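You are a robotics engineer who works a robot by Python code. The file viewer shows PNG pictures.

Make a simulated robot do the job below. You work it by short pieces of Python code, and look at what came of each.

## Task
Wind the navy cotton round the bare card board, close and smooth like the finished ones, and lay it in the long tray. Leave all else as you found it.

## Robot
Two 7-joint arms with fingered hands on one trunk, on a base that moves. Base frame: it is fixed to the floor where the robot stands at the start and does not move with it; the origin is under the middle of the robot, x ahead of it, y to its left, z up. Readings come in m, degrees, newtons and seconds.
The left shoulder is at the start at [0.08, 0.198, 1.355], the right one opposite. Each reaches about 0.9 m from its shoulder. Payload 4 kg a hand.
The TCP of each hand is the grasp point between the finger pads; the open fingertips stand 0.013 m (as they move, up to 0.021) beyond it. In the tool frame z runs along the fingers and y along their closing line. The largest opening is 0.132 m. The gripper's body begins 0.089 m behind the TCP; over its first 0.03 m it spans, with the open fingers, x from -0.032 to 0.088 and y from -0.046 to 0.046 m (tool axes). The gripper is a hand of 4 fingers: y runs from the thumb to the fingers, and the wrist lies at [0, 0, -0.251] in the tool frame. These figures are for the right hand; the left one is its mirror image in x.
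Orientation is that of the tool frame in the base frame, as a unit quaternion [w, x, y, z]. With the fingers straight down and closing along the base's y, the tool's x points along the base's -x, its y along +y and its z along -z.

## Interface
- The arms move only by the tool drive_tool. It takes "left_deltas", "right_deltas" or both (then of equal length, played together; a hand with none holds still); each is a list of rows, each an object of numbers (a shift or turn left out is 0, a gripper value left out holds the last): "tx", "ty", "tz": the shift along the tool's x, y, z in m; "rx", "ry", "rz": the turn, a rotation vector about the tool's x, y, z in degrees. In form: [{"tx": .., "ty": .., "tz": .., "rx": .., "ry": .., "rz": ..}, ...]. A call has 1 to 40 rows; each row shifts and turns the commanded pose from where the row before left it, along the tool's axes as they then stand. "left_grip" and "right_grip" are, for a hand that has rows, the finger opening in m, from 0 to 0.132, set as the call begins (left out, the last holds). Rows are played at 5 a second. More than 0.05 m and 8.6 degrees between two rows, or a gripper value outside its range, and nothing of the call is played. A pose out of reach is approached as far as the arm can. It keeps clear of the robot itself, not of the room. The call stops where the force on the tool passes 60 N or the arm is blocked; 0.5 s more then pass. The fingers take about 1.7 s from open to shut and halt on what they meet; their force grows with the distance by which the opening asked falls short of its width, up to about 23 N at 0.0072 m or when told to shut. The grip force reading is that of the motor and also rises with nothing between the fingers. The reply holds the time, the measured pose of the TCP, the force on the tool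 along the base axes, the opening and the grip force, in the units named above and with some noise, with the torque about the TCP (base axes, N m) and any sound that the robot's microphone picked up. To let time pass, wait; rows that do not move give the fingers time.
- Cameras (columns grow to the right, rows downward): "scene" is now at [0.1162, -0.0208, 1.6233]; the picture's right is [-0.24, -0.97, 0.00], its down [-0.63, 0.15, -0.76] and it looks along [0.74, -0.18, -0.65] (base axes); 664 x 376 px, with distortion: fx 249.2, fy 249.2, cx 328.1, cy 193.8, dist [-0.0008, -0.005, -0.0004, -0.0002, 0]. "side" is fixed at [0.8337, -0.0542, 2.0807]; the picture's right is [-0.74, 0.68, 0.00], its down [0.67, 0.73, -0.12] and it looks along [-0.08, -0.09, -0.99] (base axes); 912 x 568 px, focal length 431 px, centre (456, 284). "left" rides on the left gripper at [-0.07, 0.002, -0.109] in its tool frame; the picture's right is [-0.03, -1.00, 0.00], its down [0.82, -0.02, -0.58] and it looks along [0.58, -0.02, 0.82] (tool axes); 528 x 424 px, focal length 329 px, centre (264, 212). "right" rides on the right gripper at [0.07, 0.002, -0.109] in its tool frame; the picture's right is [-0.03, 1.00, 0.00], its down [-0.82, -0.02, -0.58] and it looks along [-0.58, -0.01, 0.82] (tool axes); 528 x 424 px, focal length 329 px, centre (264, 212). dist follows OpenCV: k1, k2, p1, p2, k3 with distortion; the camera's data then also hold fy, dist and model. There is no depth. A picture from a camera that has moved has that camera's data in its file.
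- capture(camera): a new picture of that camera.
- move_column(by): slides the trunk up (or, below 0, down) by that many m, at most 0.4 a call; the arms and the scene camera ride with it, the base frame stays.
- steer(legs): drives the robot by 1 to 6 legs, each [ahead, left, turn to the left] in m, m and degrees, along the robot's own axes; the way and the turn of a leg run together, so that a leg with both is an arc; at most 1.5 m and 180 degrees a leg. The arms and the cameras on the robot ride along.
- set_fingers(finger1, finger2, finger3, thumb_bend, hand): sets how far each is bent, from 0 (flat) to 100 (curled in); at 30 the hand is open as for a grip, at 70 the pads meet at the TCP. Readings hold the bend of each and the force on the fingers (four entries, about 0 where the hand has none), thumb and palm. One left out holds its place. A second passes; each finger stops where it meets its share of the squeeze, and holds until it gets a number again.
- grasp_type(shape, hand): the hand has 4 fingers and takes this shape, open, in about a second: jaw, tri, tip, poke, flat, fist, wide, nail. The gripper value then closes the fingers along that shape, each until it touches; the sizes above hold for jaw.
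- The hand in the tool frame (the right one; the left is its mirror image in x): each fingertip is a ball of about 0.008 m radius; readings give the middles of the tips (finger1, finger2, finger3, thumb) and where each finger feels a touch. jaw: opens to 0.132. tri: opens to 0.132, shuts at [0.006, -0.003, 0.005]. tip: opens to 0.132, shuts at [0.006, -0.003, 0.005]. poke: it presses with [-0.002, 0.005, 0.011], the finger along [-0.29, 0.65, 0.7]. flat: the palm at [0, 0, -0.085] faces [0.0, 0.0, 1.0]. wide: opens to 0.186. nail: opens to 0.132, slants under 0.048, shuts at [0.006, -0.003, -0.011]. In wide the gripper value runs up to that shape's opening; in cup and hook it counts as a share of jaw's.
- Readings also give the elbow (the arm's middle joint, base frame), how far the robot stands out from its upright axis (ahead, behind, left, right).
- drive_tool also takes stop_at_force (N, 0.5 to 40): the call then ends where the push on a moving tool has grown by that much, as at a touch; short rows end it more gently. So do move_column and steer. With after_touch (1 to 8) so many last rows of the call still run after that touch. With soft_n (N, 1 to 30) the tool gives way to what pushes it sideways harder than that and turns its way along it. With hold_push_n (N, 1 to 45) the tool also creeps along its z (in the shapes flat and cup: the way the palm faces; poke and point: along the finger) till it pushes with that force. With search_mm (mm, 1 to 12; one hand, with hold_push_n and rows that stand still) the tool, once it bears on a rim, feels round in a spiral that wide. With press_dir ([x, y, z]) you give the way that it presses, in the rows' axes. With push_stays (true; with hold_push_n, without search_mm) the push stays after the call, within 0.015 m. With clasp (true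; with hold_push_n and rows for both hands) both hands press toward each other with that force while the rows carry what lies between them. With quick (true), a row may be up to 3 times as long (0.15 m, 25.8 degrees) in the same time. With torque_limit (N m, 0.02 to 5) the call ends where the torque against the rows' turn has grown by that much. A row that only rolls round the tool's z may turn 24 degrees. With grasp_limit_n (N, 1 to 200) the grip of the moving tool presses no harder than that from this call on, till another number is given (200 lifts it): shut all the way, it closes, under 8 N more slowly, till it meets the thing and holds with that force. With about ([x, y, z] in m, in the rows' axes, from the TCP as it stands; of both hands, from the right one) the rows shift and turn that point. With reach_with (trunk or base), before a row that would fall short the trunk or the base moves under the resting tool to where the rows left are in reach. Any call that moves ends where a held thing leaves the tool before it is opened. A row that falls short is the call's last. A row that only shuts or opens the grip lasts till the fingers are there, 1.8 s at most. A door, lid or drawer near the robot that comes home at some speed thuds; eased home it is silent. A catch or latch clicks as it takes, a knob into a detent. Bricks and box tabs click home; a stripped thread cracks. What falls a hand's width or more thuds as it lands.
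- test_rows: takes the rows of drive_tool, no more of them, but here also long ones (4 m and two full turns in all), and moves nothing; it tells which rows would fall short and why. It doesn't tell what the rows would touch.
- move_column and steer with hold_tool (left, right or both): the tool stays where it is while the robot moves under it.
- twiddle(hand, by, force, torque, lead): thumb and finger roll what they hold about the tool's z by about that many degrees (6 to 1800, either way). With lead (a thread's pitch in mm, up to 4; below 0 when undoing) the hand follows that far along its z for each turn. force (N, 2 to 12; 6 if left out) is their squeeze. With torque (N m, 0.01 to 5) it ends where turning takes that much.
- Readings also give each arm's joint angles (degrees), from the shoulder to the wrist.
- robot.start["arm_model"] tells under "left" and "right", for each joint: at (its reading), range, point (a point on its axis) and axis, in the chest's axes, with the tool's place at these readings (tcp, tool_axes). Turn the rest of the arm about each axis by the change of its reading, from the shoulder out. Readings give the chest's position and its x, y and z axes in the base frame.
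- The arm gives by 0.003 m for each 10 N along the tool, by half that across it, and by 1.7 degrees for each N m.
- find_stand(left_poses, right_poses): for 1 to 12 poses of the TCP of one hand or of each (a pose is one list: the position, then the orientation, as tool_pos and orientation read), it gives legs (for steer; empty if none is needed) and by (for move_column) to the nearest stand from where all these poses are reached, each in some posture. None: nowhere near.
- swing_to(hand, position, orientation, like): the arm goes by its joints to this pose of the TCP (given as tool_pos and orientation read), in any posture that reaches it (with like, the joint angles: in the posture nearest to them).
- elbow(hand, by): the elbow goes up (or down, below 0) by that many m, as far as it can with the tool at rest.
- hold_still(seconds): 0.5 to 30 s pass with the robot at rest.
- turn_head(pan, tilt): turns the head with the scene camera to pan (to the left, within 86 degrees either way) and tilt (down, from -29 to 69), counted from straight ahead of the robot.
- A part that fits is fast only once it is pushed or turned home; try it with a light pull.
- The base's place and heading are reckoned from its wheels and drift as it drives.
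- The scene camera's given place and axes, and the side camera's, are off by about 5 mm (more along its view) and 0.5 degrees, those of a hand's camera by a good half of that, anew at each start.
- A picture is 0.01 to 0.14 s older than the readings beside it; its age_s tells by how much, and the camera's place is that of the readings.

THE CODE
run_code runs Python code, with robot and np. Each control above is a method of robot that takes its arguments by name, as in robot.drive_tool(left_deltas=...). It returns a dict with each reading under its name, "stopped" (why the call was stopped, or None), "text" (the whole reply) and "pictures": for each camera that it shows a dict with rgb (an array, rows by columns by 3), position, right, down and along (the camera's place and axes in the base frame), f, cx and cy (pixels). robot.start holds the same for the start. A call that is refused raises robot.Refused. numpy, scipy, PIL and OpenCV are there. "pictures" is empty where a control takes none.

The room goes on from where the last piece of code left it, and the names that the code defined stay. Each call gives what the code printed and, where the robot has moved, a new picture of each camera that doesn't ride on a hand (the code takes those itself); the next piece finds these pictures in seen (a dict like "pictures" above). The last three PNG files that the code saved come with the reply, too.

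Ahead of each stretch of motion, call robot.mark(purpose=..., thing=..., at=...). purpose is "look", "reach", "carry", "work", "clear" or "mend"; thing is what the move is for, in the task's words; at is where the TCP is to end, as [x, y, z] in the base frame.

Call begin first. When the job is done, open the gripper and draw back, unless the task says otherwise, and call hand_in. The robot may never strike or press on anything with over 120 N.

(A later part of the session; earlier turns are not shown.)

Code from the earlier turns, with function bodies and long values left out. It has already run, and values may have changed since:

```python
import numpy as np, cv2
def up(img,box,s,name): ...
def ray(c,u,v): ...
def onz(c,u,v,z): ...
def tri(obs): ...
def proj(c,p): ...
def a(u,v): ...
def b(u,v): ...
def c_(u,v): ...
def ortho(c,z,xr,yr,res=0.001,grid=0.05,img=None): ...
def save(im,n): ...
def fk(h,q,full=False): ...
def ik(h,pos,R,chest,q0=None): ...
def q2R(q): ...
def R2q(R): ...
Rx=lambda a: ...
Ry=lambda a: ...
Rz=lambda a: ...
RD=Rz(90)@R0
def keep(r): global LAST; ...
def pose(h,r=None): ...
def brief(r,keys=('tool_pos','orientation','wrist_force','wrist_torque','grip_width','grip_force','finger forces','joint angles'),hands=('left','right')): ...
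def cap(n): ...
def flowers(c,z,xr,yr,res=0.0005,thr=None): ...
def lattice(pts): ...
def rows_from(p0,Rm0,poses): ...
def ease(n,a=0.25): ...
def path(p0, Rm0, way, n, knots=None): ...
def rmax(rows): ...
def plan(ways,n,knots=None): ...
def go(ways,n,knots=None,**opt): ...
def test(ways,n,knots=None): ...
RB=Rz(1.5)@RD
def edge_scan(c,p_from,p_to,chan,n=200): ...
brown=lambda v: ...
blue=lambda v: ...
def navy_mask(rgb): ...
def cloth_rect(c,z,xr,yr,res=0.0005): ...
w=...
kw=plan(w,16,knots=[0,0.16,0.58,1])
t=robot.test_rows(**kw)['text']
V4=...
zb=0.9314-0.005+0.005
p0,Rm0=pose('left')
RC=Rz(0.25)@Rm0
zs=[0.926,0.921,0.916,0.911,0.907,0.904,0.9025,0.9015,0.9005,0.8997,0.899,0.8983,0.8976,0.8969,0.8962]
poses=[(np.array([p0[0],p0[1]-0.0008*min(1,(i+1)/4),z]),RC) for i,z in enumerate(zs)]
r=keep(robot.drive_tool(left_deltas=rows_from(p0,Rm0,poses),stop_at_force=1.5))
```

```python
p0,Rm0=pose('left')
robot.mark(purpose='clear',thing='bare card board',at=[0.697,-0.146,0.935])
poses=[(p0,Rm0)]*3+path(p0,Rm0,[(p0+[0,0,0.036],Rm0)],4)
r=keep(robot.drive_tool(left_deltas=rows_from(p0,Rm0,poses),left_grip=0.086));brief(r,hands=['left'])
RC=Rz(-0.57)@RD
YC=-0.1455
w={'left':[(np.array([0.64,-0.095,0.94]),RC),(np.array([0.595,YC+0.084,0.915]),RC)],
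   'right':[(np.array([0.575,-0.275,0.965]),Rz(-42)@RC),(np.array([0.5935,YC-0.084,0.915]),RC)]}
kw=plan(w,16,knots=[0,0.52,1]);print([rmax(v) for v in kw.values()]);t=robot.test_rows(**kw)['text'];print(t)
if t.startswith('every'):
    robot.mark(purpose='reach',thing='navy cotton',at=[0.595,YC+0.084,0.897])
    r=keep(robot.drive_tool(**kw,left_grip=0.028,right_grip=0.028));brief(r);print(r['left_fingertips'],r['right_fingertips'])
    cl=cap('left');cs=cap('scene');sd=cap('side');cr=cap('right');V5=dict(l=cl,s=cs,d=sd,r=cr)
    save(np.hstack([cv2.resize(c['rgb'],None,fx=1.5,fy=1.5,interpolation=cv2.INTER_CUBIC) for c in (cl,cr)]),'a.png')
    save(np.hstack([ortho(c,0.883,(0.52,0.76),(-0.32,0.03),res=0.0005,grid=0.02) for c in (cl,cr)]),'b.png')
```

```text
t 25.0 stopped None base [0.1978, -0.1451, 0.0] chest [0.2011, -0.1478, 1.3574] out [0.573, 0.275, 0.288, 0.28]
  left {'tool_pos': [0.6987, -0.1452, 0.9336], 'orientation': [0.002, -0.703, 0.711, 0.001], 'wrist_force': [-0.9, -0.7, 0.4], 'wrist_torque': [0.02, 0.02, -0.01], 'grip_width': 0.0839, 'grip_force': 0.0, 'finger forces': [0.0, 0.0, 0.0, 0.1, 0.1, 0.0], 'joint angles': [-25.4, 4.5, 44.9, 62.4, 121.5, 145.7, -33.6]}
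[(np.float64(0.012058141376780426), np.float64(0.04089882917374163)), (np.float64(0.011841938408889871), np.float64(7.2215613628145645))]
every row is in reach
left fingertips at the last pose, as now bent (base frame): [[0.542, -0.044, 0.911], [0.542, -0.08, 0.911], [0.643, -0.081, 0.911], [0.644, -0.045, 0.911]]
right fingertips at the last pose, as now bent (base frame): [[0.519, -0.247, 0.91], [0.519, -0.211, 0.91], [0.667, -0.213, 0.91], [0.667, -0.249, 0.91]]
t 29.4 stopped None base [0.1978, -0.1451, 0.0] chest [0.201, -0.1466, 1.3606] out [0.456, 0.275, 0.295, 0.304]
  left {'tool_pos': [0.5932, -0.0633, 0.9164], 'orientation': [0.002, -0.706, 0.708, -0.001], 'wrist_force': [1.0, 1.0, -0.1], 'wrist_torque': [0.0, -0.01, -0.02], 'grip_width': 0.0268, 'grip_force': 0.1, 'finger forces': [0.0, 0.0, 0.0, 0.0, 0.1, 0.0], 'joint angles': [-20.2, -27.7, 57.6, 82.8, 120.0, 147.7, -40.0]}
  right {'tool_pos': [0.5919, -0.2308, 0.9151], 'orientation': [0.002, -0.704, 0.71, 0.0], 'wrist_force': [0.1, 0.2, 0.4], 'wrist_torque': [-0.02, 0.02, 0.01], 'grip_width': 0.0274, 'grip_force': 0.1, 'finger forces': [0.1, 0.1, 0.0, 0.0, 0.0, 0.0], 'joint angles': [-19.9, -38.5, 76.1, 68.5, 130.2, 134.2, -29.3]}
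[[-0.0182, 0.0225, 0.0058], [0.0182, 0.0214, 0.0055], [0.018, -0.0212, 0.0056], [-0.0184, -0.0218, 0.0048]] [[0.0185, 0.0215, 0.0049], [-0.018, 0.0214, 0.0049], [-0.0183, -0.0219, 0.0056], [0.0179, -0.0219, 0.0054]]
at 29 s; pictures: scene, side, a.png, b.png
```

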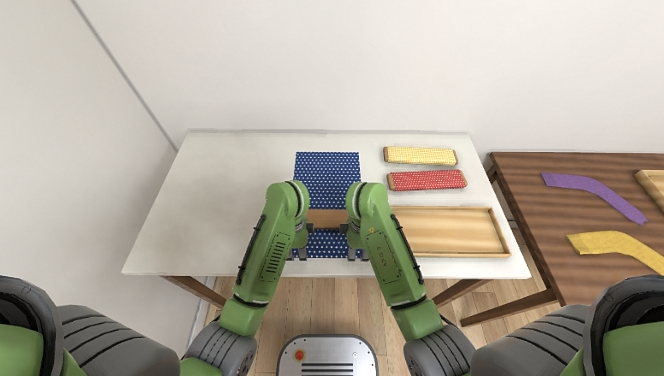

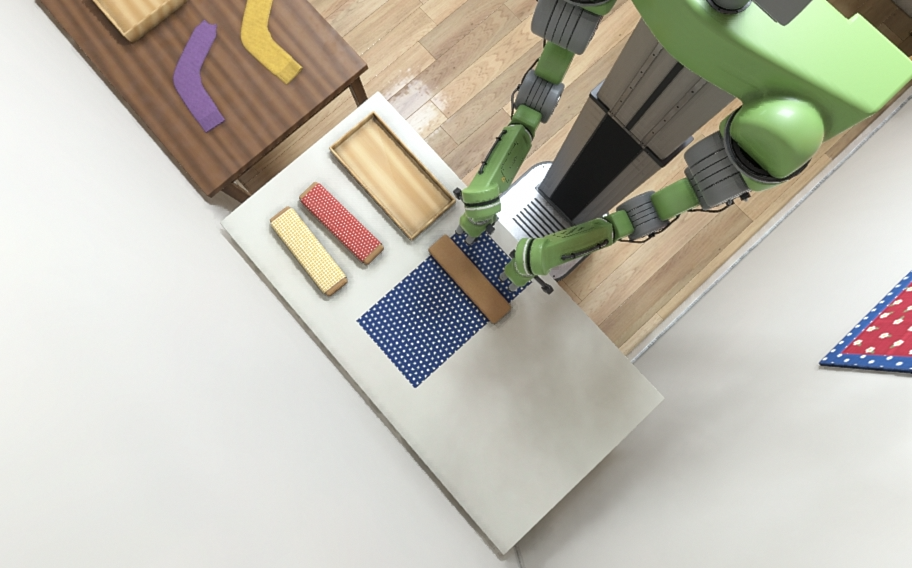

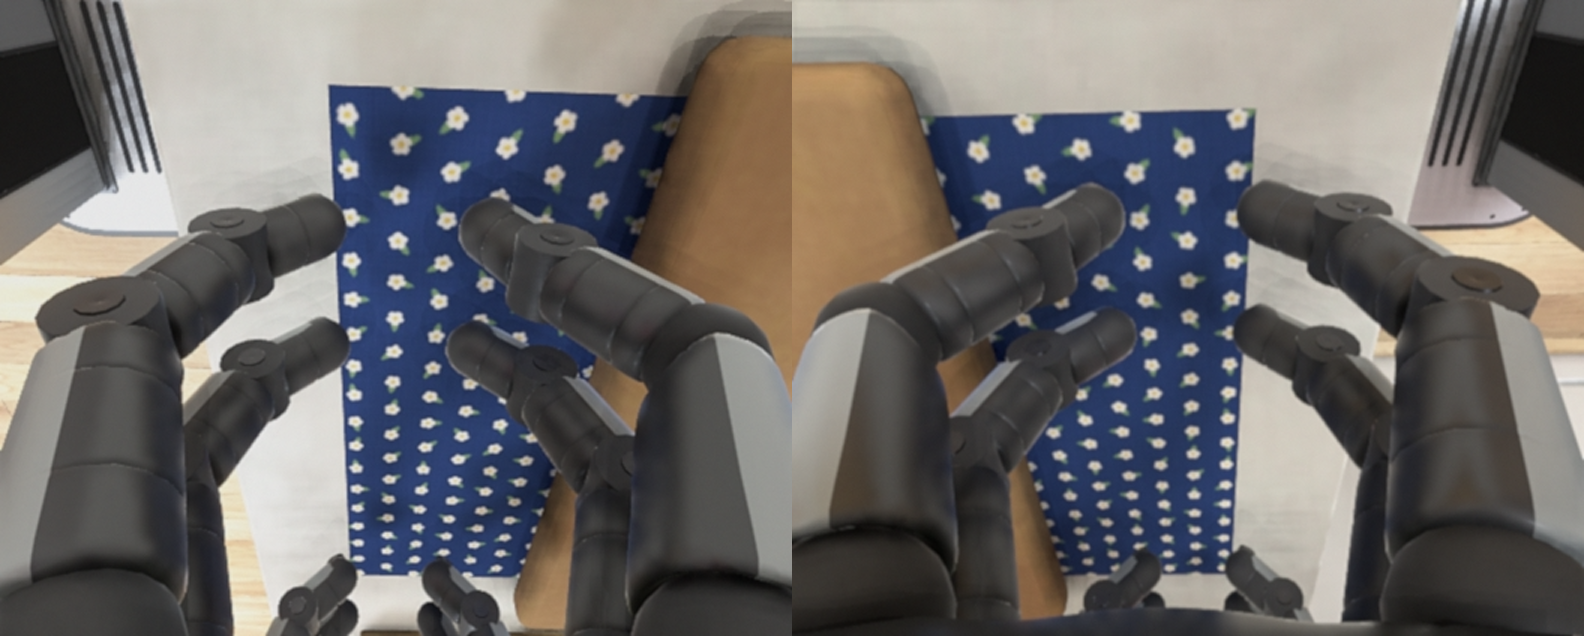

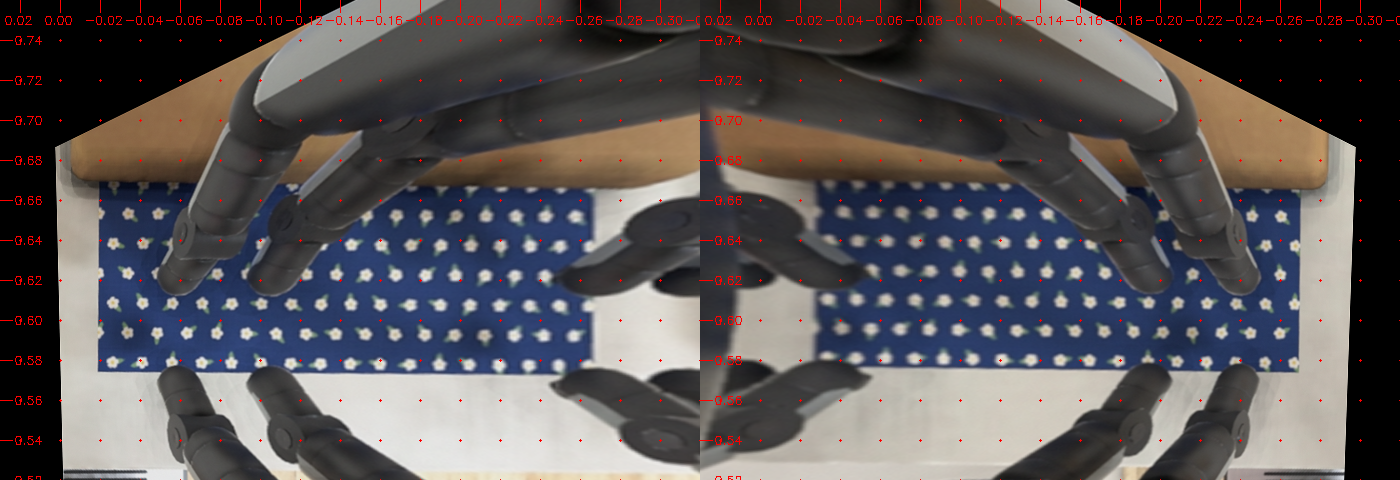

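```python
robot.mark(purpose='reach',thing='navy cotton',at=[0.597,-0.0625,0.896])
r=go({'left':[(np.array([0.5968,-0.0625,0.900]),RC)],'right':[(np.array([0.596,-0.2295,0.900]),RC)]},4,left_grip=0.0245,right_grip=0.0245);brief(r)
r=keep(robot.drive_tool(left_deltas=[{}]*6,right_deltas=[{}]*6,hold_push_n=3));print(r['text'])
def both(name='a.png',s=1.5):
    cl=cap('left');cr=cap('right')
    save(np.hstack([cv2.resize(c['rgb'],None,fx=s,fy=s,interpolation=cv2.INTER_CUBIC) for c in (cl,cr)]),name)
    return dict(l=cl,r=cr)
V6=both()
```

```text
t 30.8 stopped None base [0.1978, -0.1451, 0.0] chest [0.201, -0.1465, 1.3606] out [0.459, 0.275, 0.291, 0.302]
  left {'tool_pos': [0.5968, -0.0601, 0.8992], 'orientation': [-0.003, -0.703, 0.711, 0.001], 'wrist_force': [0.5, 0.6, 0.4], 'wrist_torque': [0.01, -0.04, 0.0], 'grip_width': 0.025, 'grip_force': 0.0, 'finger forces': [0.0, 0.0, 0.0, 0.0, 0.1, 0.0], 'joint angles': [-19.4, -25.5, 53.4, 82.8, 123.3, 144.0, -38.2]}
  right {'tool_pos': [0.5967, -0.2285, 0.9004], 'orientation': [0.002, -0.704, 0.71, 0.0], 'wrist_force': [0.1, -0.2, -0.7], 'wrist_torque': [-0.01, 0.0, 0.03], 'grip_width': 0.0237, 'grip_force': 0.2, 'finger forces': [0.0, 0.1, 0.0, 0.0, 0.0, 0.0], 'joint angles': [-19.9, -36.1, 72.7, 67.8, 132.2, 131.2, -27.3]}
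time_s: 32.3
left_tool_pos: [0.5971, -0.0612, 0.8948]
left_orientation: [-0.002, -0.703, 0.711, 0.0]
left_wrist_force: [0.0, 0.1, 2.5]
left_mean force: [-0.01, 0.07, 0.71]
left_wrist_torque: [0.01, 0.0, 0.02]
left_grip_width: 0.0251
left_grip_force: 0.1
left_shape: jaw
left_bend: [63.0, 63.0, 63.0, 62.0]
left_finger forces: [0.0, 0.0, 0.0, 0.0, 0.1, 0.0]
left_fingertips: [[-0.0177, 0.0201, 0.0047], [0.0178, 0.0198, 0.0051], [0.0175, -0.02, 0.0051], [-0.0181, -0.0203, 0.005]]
left_joint angles: [-19.4, -25.0, 52.1, 83.1, 124.3, 142.8, -37.2]
left_elbow: [0.316, 0.038, 1.0761]
right_tool_pos: [0.5955, -0.2303, 0.8942]
right_orientation: [0.002, -0.704, 0.71, 0.0]
right_wrist_force: [-0.5, -0.4, 3.2]
right_mean force: [0.02, -0.02, 0.79]
right_wrist_torque: [-0.02, 0.02, 0.0]
right_grip_width: 0.0241
right_grip_force: 0.1
right_shape: jaw
right_bend: [63.0, 63.0, 63.0, 63.0]
right_finger forces: [0.0, 0.0, 0.1, 0.0, 0.1, 0.0]
right_fingertips: [[0.0175, 0.0201, 0.0049], [-0.0176, 0.0206, 0.0049], [-0.0179, -0.0204, 0.0048], [0.0186, -0.0199, 0.0057]]
right_joint angles: [-19.9, -35.7, 71.6, 67.8, 132.9, 130.1, -26.6]
right_elbow: [0.3079, -0.3354, 1.1074]
left joints allow a turn about the tool's z of: [150.0, -220.0]
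right joints allow a turn about the tool's z of: [220.0, -150.0]
trunk travel left (down, up): [-0.766, 0.074]
robot x, y, heading: [0.1978, -0.1451, 0.0]
stands out: [0.459, 0.275, 0.291, 0.302]
chest position: [0.2003, -0.1461, 1.3597]
chest axes: [[1.0, 0.0018, -0.0005], [-0.0018, 1.0, 0.0], [0.0005, 0.0, 1.0]]
head pan, tilt: [0.0, 54.9]
at 32 s; pictures: scene, side, a.png
```

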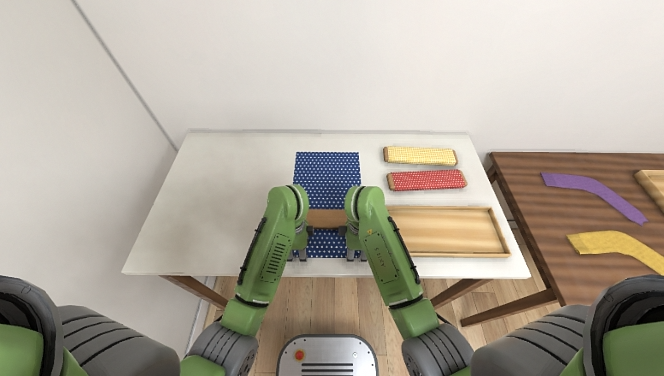

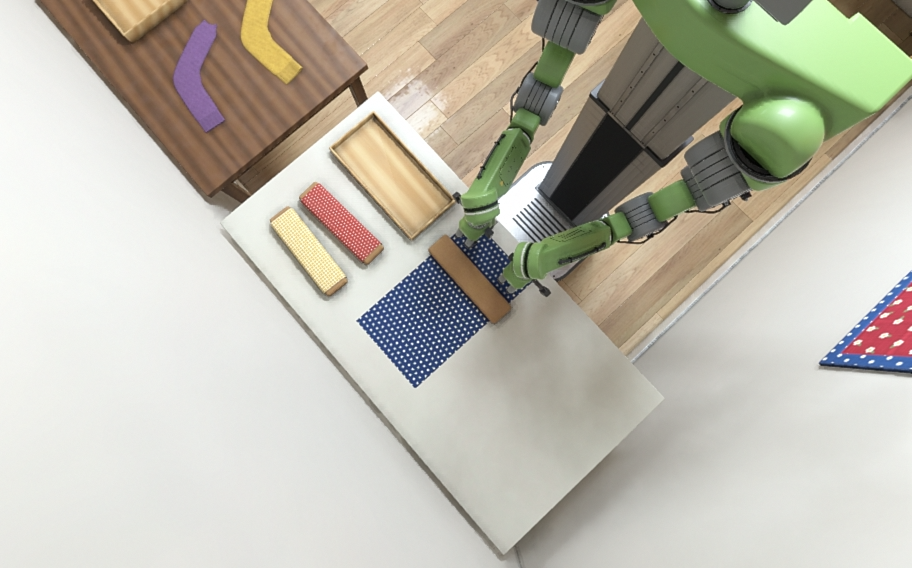

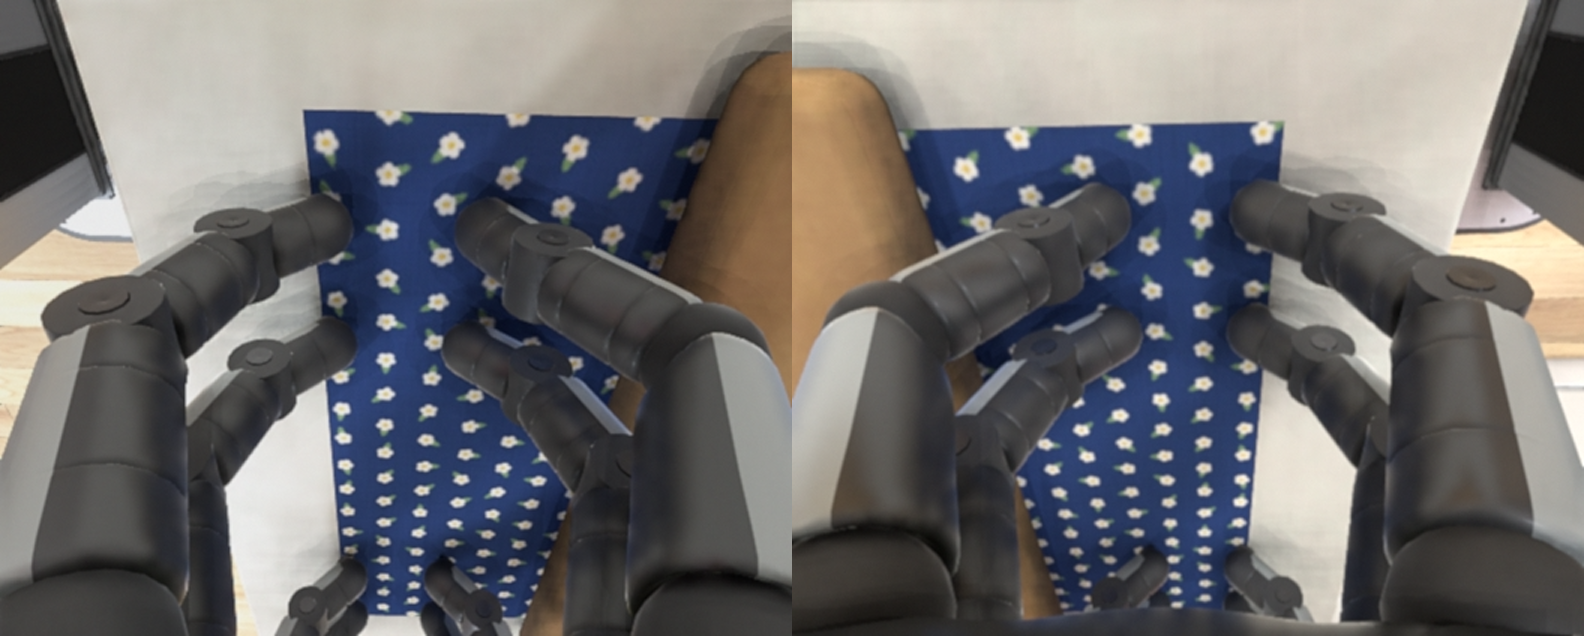

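```python
robot.mark(purpose='work',thing='navy cotton',at=[0.605,-0.061,0.895])
rows=[{'ty':-0.004},{'ty':-0.004},{},{},{}]
r=keep(robot.drive_tool(left_deltas=rows,right_deltas=rows,hold_push_n=3,left_grip=0,right_grip=0,grasp_limit_n=12));brief(r);print(r['left_fingertips'],r['right_fingertips'])
V7=both()
```

```text
t 33.8 stopped None base [0.1978, -0.1451, 0.0] chest [0.1999, -0.1462, 1.3597] out [0.465, 0.275, 0.289, 0.299]
  left {'tool_pos': [0.6051, -0.0606, 0.8955], 'orientation': [-0.002, -0.703, 0.711, 0.0], 'wrist_force': [-0.2, -0.6, 4.7], 'wrist_torque': [0.0, 0.0, 0.03], 'grip_width': 0.0, 'grip_force': 0.1, 'finger forces': [0.0, 0.0, 0.1, 0.1, 0.0, 0.0], 'joint angles': [-19.1, -23.4, 51.8, 81.7, 124.4, 142.5, -37.4]}
  right {'tool_pos': [0.6045, -0.229, 0.8969], 'orientation': [0.002, -0.704, 0.71, 0.0], 'wrist_force': [0.1, -0.5, 4.8], 'wrist_torque': [-0.02, 0.01, 0.01], 'grip_width': 0.0, 'grip_force': 8.4, 'finger forces': [0.1, 0.0, 0.0, 0.0, 0.0, 0.1], 'joint angles': [-19.4, -33.5, 71.5, 65.9, 132.7, 130.6, -27.4]}
[[-0.0179, 0.0054, 0.007], [0.0179, 0.0052, 0.007], [0.0178, -0.0058, 0.0062], [-0.0179, -0.0055, 0.0051]] [[0.0191, 0.007, 0.0079], [-0.0182, 0.0059, 0.0073], [-0.0179, -0.0057, 0.0071], [0.0176, -0.0058, 0.0074]]
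at 34 s; pictures: scene, side, a.png
```

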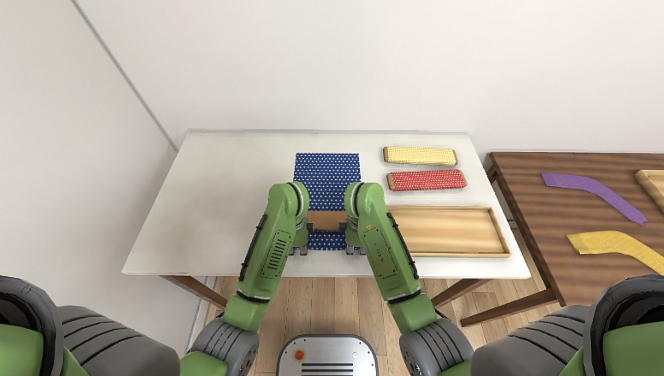

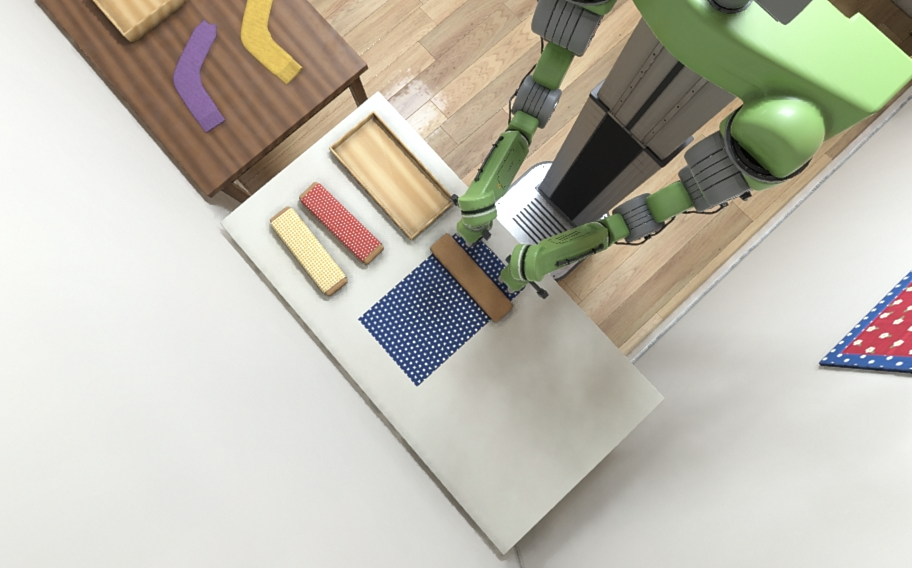

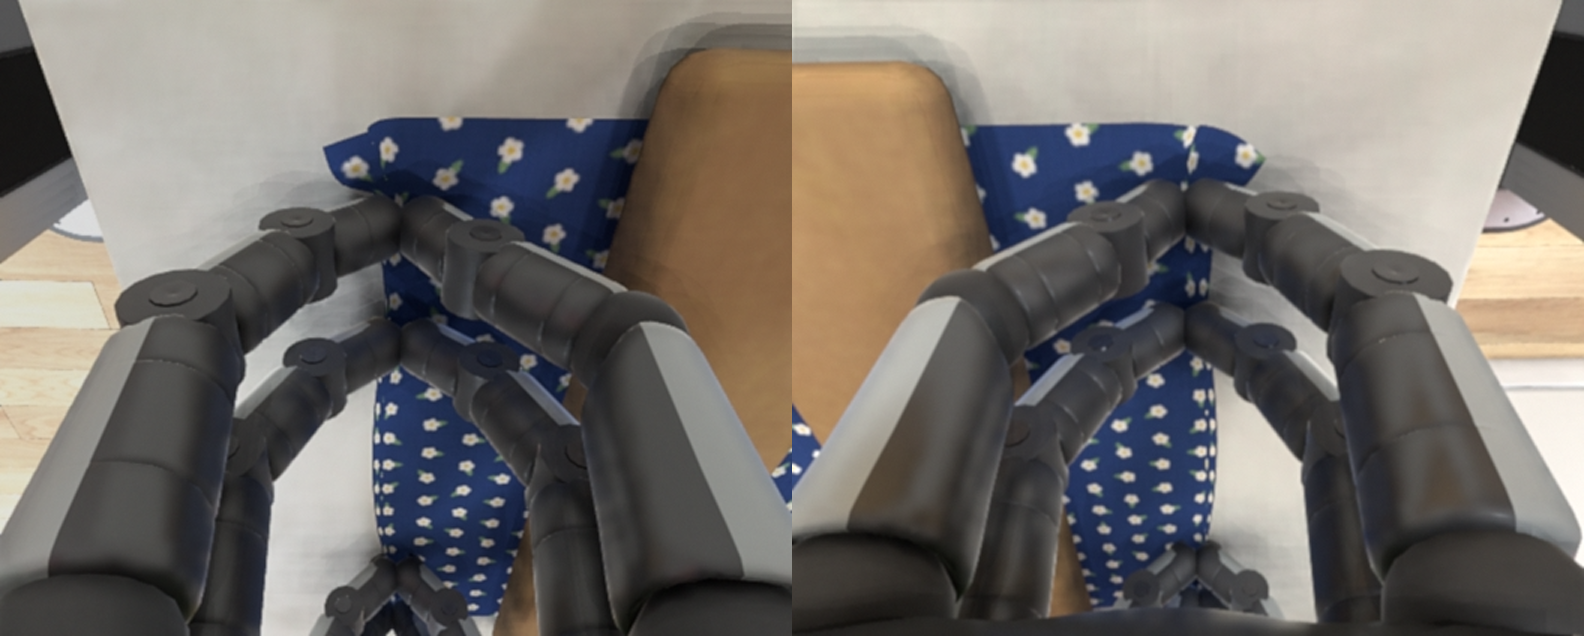

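```python
sd=cap('side')
print('rear',[round(edge_scan(sd,[0.67,y,0.897],[0.64,y,0.897],brown)[0],4) for y in (-0.012,-0.1,-0.15,-0.2,-0.275)])
print('front',[round(edge_scan(sd,[0.71,y,0.897],[0.74,y,0.897],brown)[0],4) for y in (-0.012,-0.1,-0.15,-0.2,-0.275)])
print('hand rear',edge_scan(V7['l'],[0.665,-0.014,0.893],[0.64,-0.014,0.893],brown),edge_scan(V7['r'],[0.665,-0.274,0.893],[0.64,-0.274,0.893],brown))
pl,Rl=pose('left');pr,Rr=pose('right')
robot.mark(purpose='work',thing='navy cotton',at=[0.642,-0.061,0.938])
def W(dx,z,pit):
    return [(np.array([pl[0]+dx,pl[1]-0.01*dx,z]),Ry(pit)@RC),(np.array([pr[0]+dx,pr[1]-0.01*dx,z]),Ry(pit)@RC)]
ws=[W(0.003,0.910,0),W(0.016,0.927,3),W(0.037,0.938,8)]
r=go({'left':[w[0] for w in ws],'right':[w[1] for w in ws]},7);brief(r)
V8=both()
```

```text
rear [np.float64(0.6629), np.float64(0.6592), np.float64(0.656), np.float64(0.6537), np.float64(0.6596)]
front [np.float64(0.7311), np.float64(0.7324), np.float64(0.7315), np.float64(0.7294), np.float64(0.7275)]
hand rear [ 0.6586 -0.014   0.893 ] [ 0.654 -0.274  0.893]
t 36.5 stopped None base [0.1978, -0.1451, 0.0] chest [0.2027, -0.147, 1.3616] out [0.541, 0.275, 0.282, 0.282]
  left {'tool_pos': [0.6413, -0.0621, 0.9357], 'orientation': [-0.051, -0.701, 0.71, 0.048], 'wrist_force': [0.4, 0.0, 0.4], 'wrist_torque': [0.0, -0.04, -0.04], 'grip_width': 0.0, 'grip_force': 12.1, 'finger forces': [0.0, 0.1, 0.0, 0.1, 0.1, 0.0], 'joint angles': [-16.0, -14.7, 65.9, 57.8, 113.6, 158.3, -52.8]}
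  right {'tool_pos': [0.6424, -0.2307, 0.9329], 'orientation': [-0.052, -0.7, 0.71, 0.048], 'wrist_force': [0.2, 0.1, -0.5], 'wrist_torque': [-0.01, 0.0, 0.0], 'grip_width': 0.0, 'grip_force': 12.1, 'finger forces': [0.1, 0.1, 0.0, 0.1, 0.0, 0.0], 'joint angles': [-16.1, -19.4, 78.4, 44.7, 124.1, 145.2, -40.3]}
at 37 s; pictures: scene, side, a.png
```

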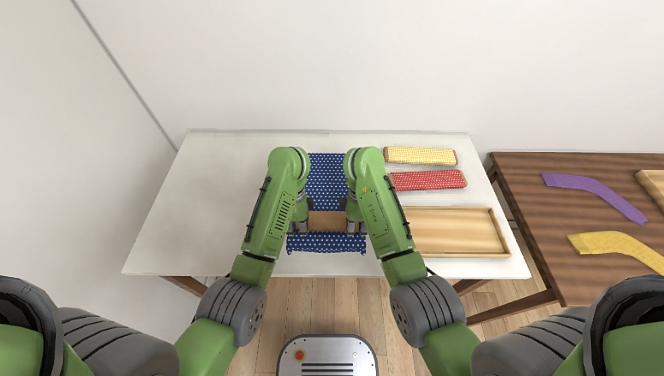

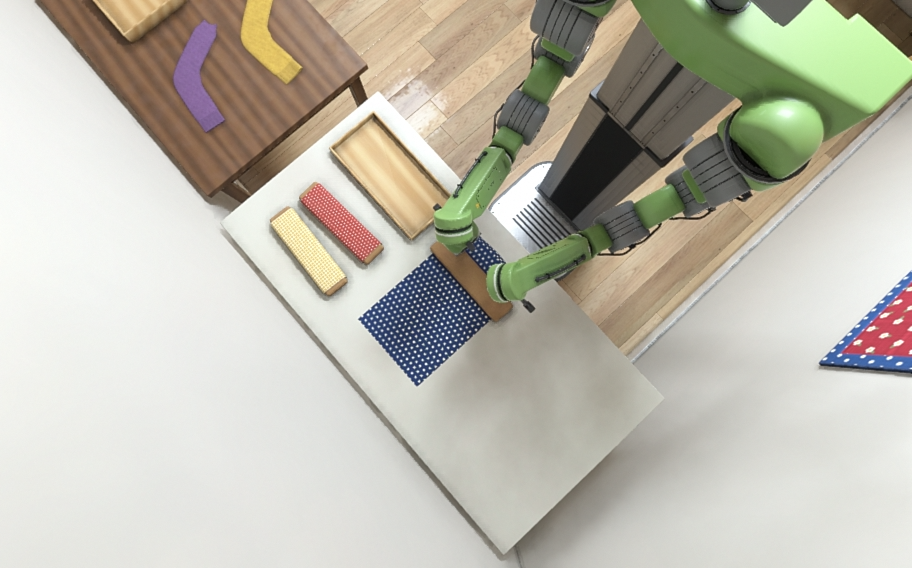

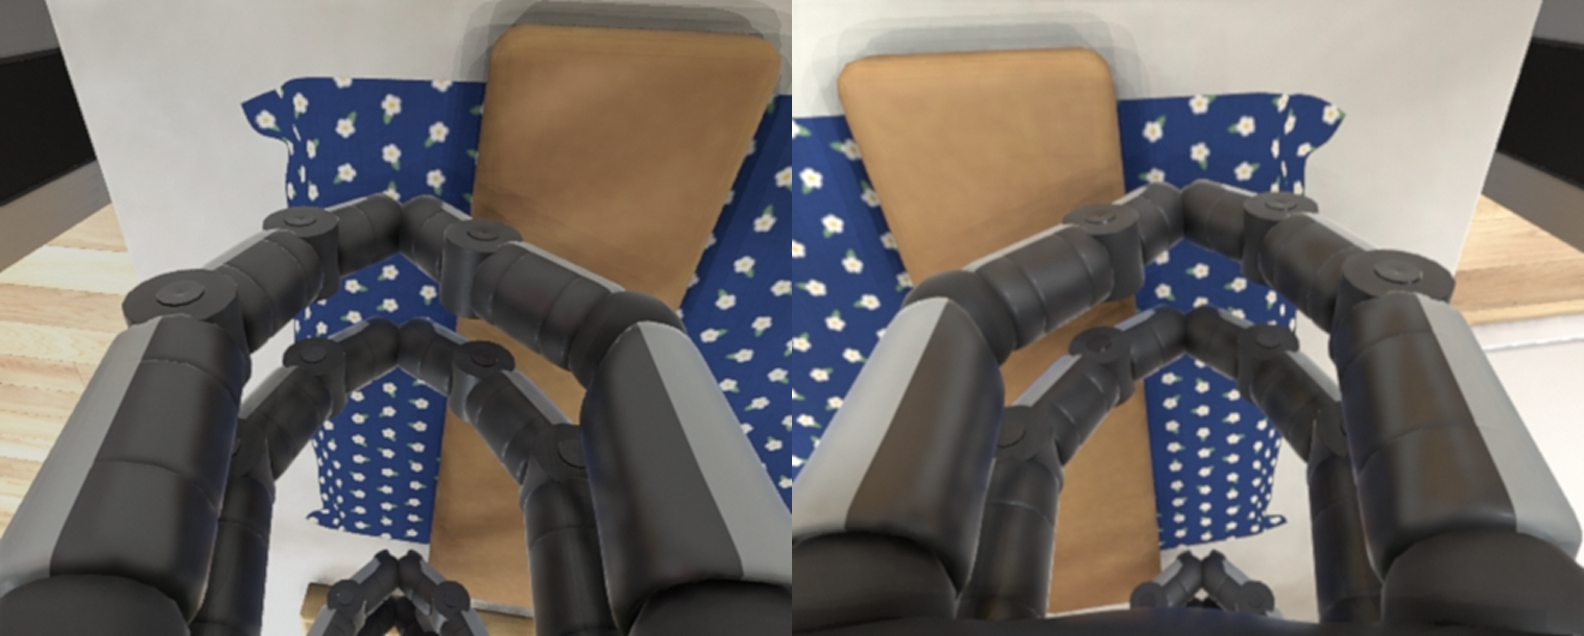

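```python
def crop(c,box,s):
    x0,y0,x1,y1=box
    return cv2.resize(c['rgb'][y0:y1,x0:x1],None,fx=s,fy=s,interpolation=cv2.INTER_CUBIC)
def gam(im,g=0.6): return (255*(im/255.)**g).astype(np.uint8)
save(gam(np.vstack([np.hstack([crop(V8['l'],(150,40,340,160),4),crop(V8['r'],(200,40,390,160),4)]),np.hstack([crop(V8['l'],(150,260,340,380),4),crop(V8['r'],(200,260,390,380),4)])])),'a.png')
save(gam(np.vstack([np.hstack([crop(V7['l'],(190,60,380,180),4),crop(V7['r'],(150,60,340,180),4)]),np.hstack([crop(V7['l'],(190,190,380,310),4),crop(V7['r'],(150,190,340,310),4)])])),'b.png')
cs=cap('scene');V8['s']=cs
save(gam(crop(cs,(270,195,390,270),10)),'c.png')
```

```text
at 39 s; pictures: a.png, b.png, c.png
```

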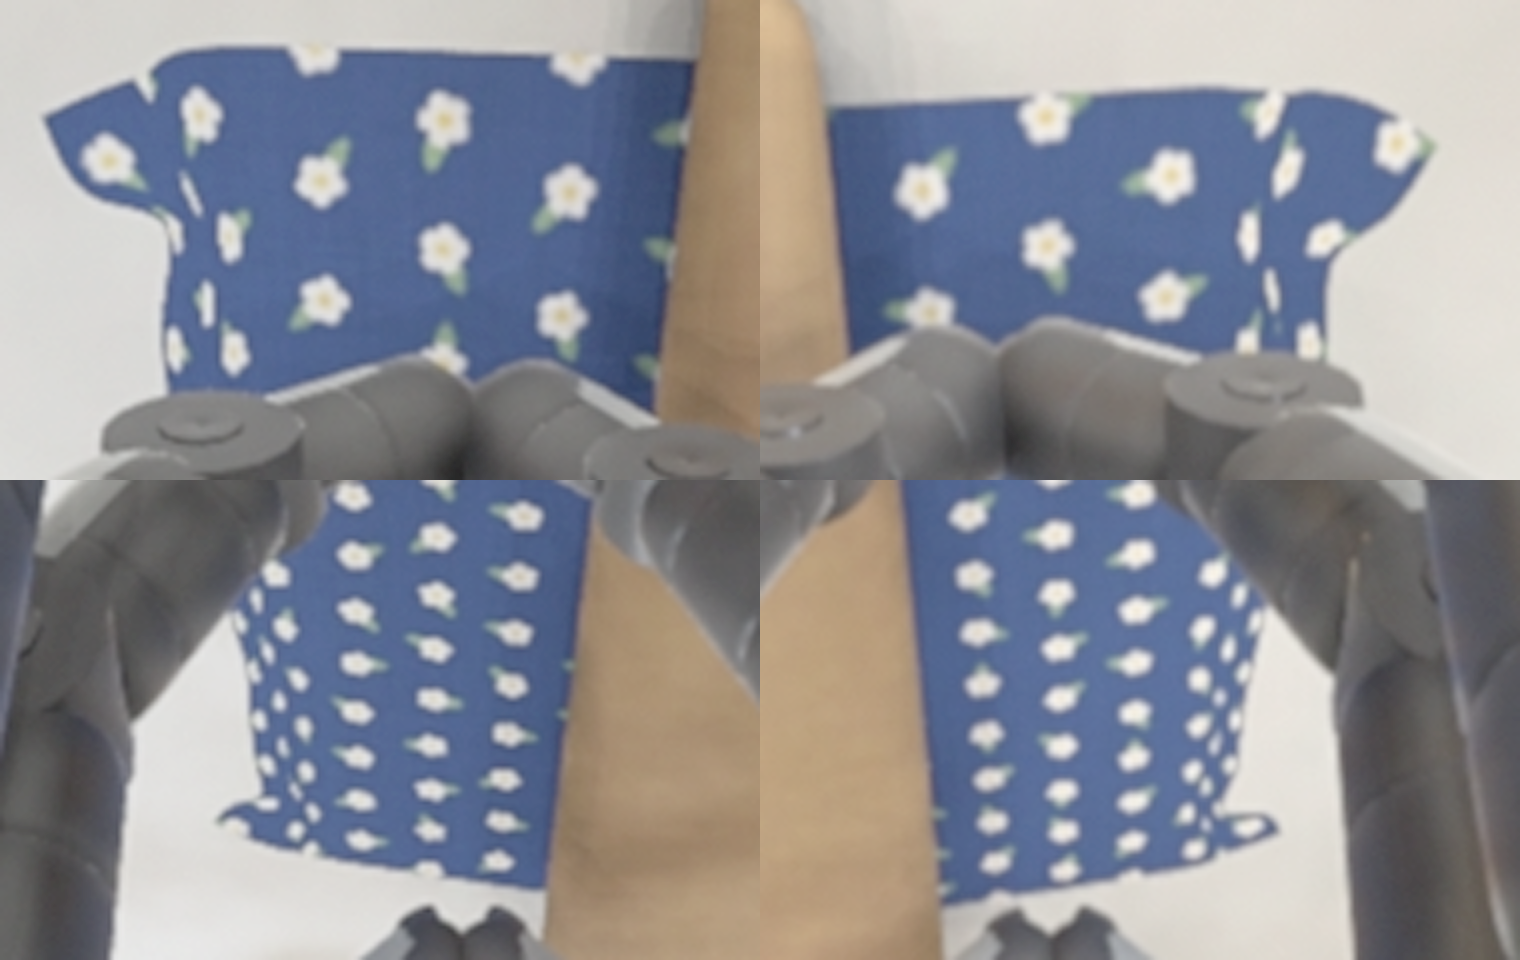

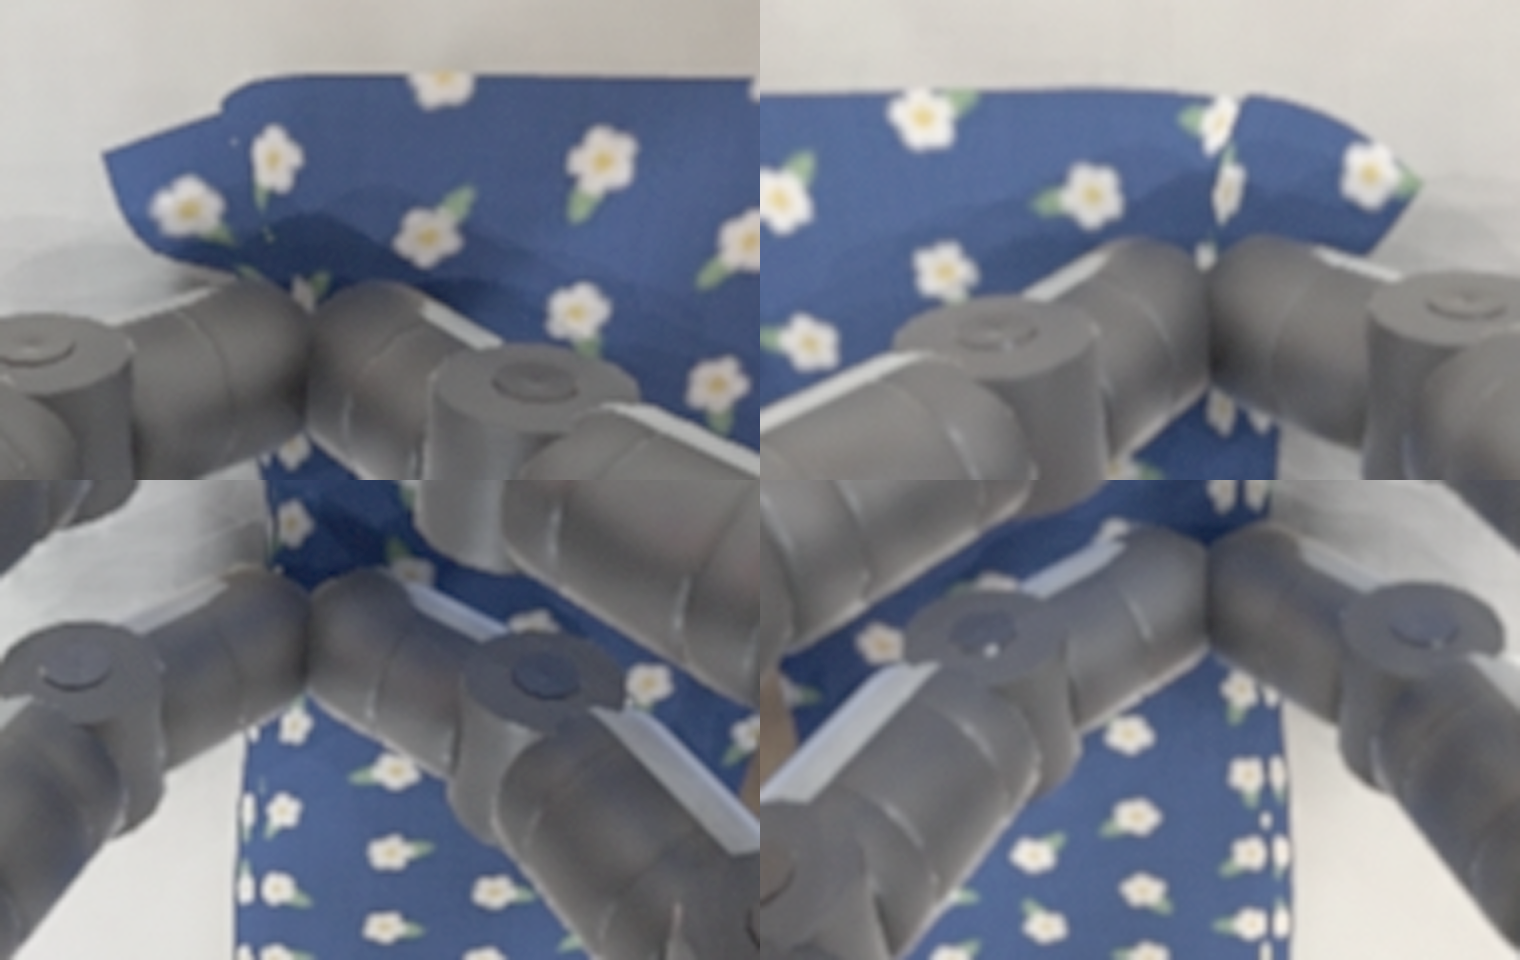

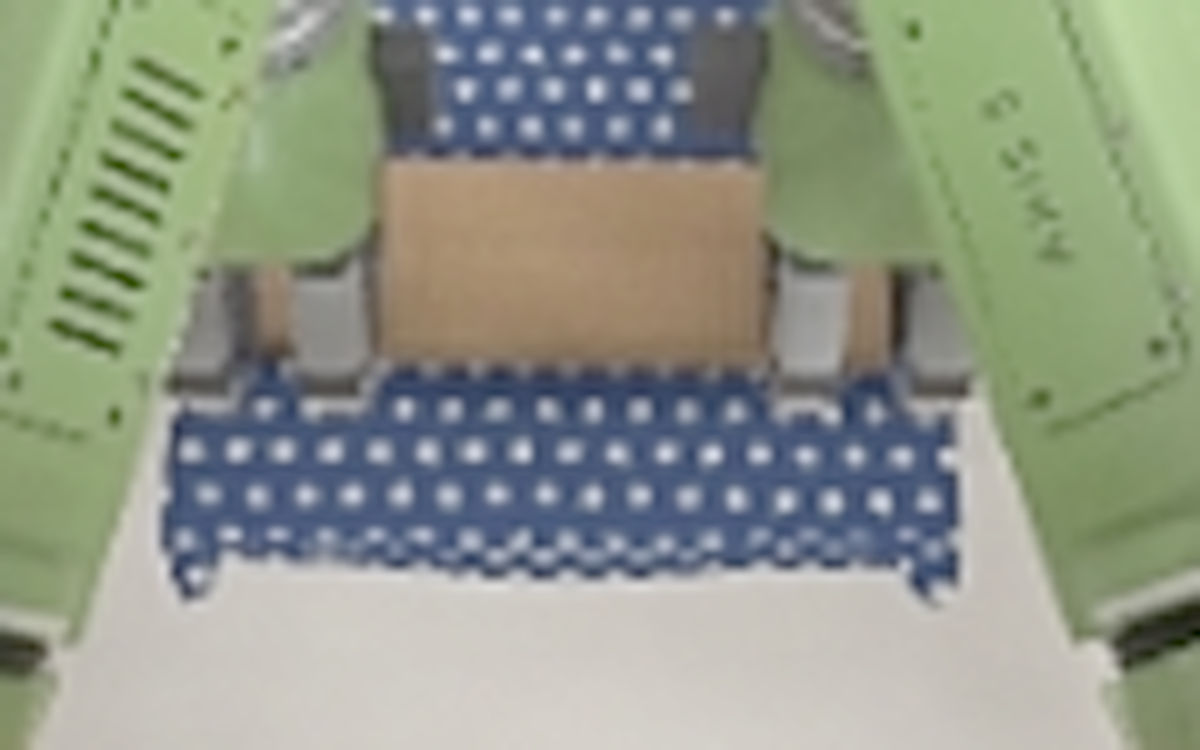

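```python
V8b=dict(l=cap('left'),r=cap('right'))
ims=[gam(ortho(c,0.882,(0.575,0.675),(-0.29,0.0),res=0.0002,grid=0.01)) for c in (V8b['l'],V8b['r'])]
save(np.vstack(ims),'a.png')
ims=[gam(ortho(c,0.882,(0.565,0.665),(-0.29,0.0),res=0.0002,grid=0.01)) for c in (V6['l'],V7['l'])]
save(np.vstack(ims),'b.png')
```

```text
at 41 s; pictures: a.png, b.png
```

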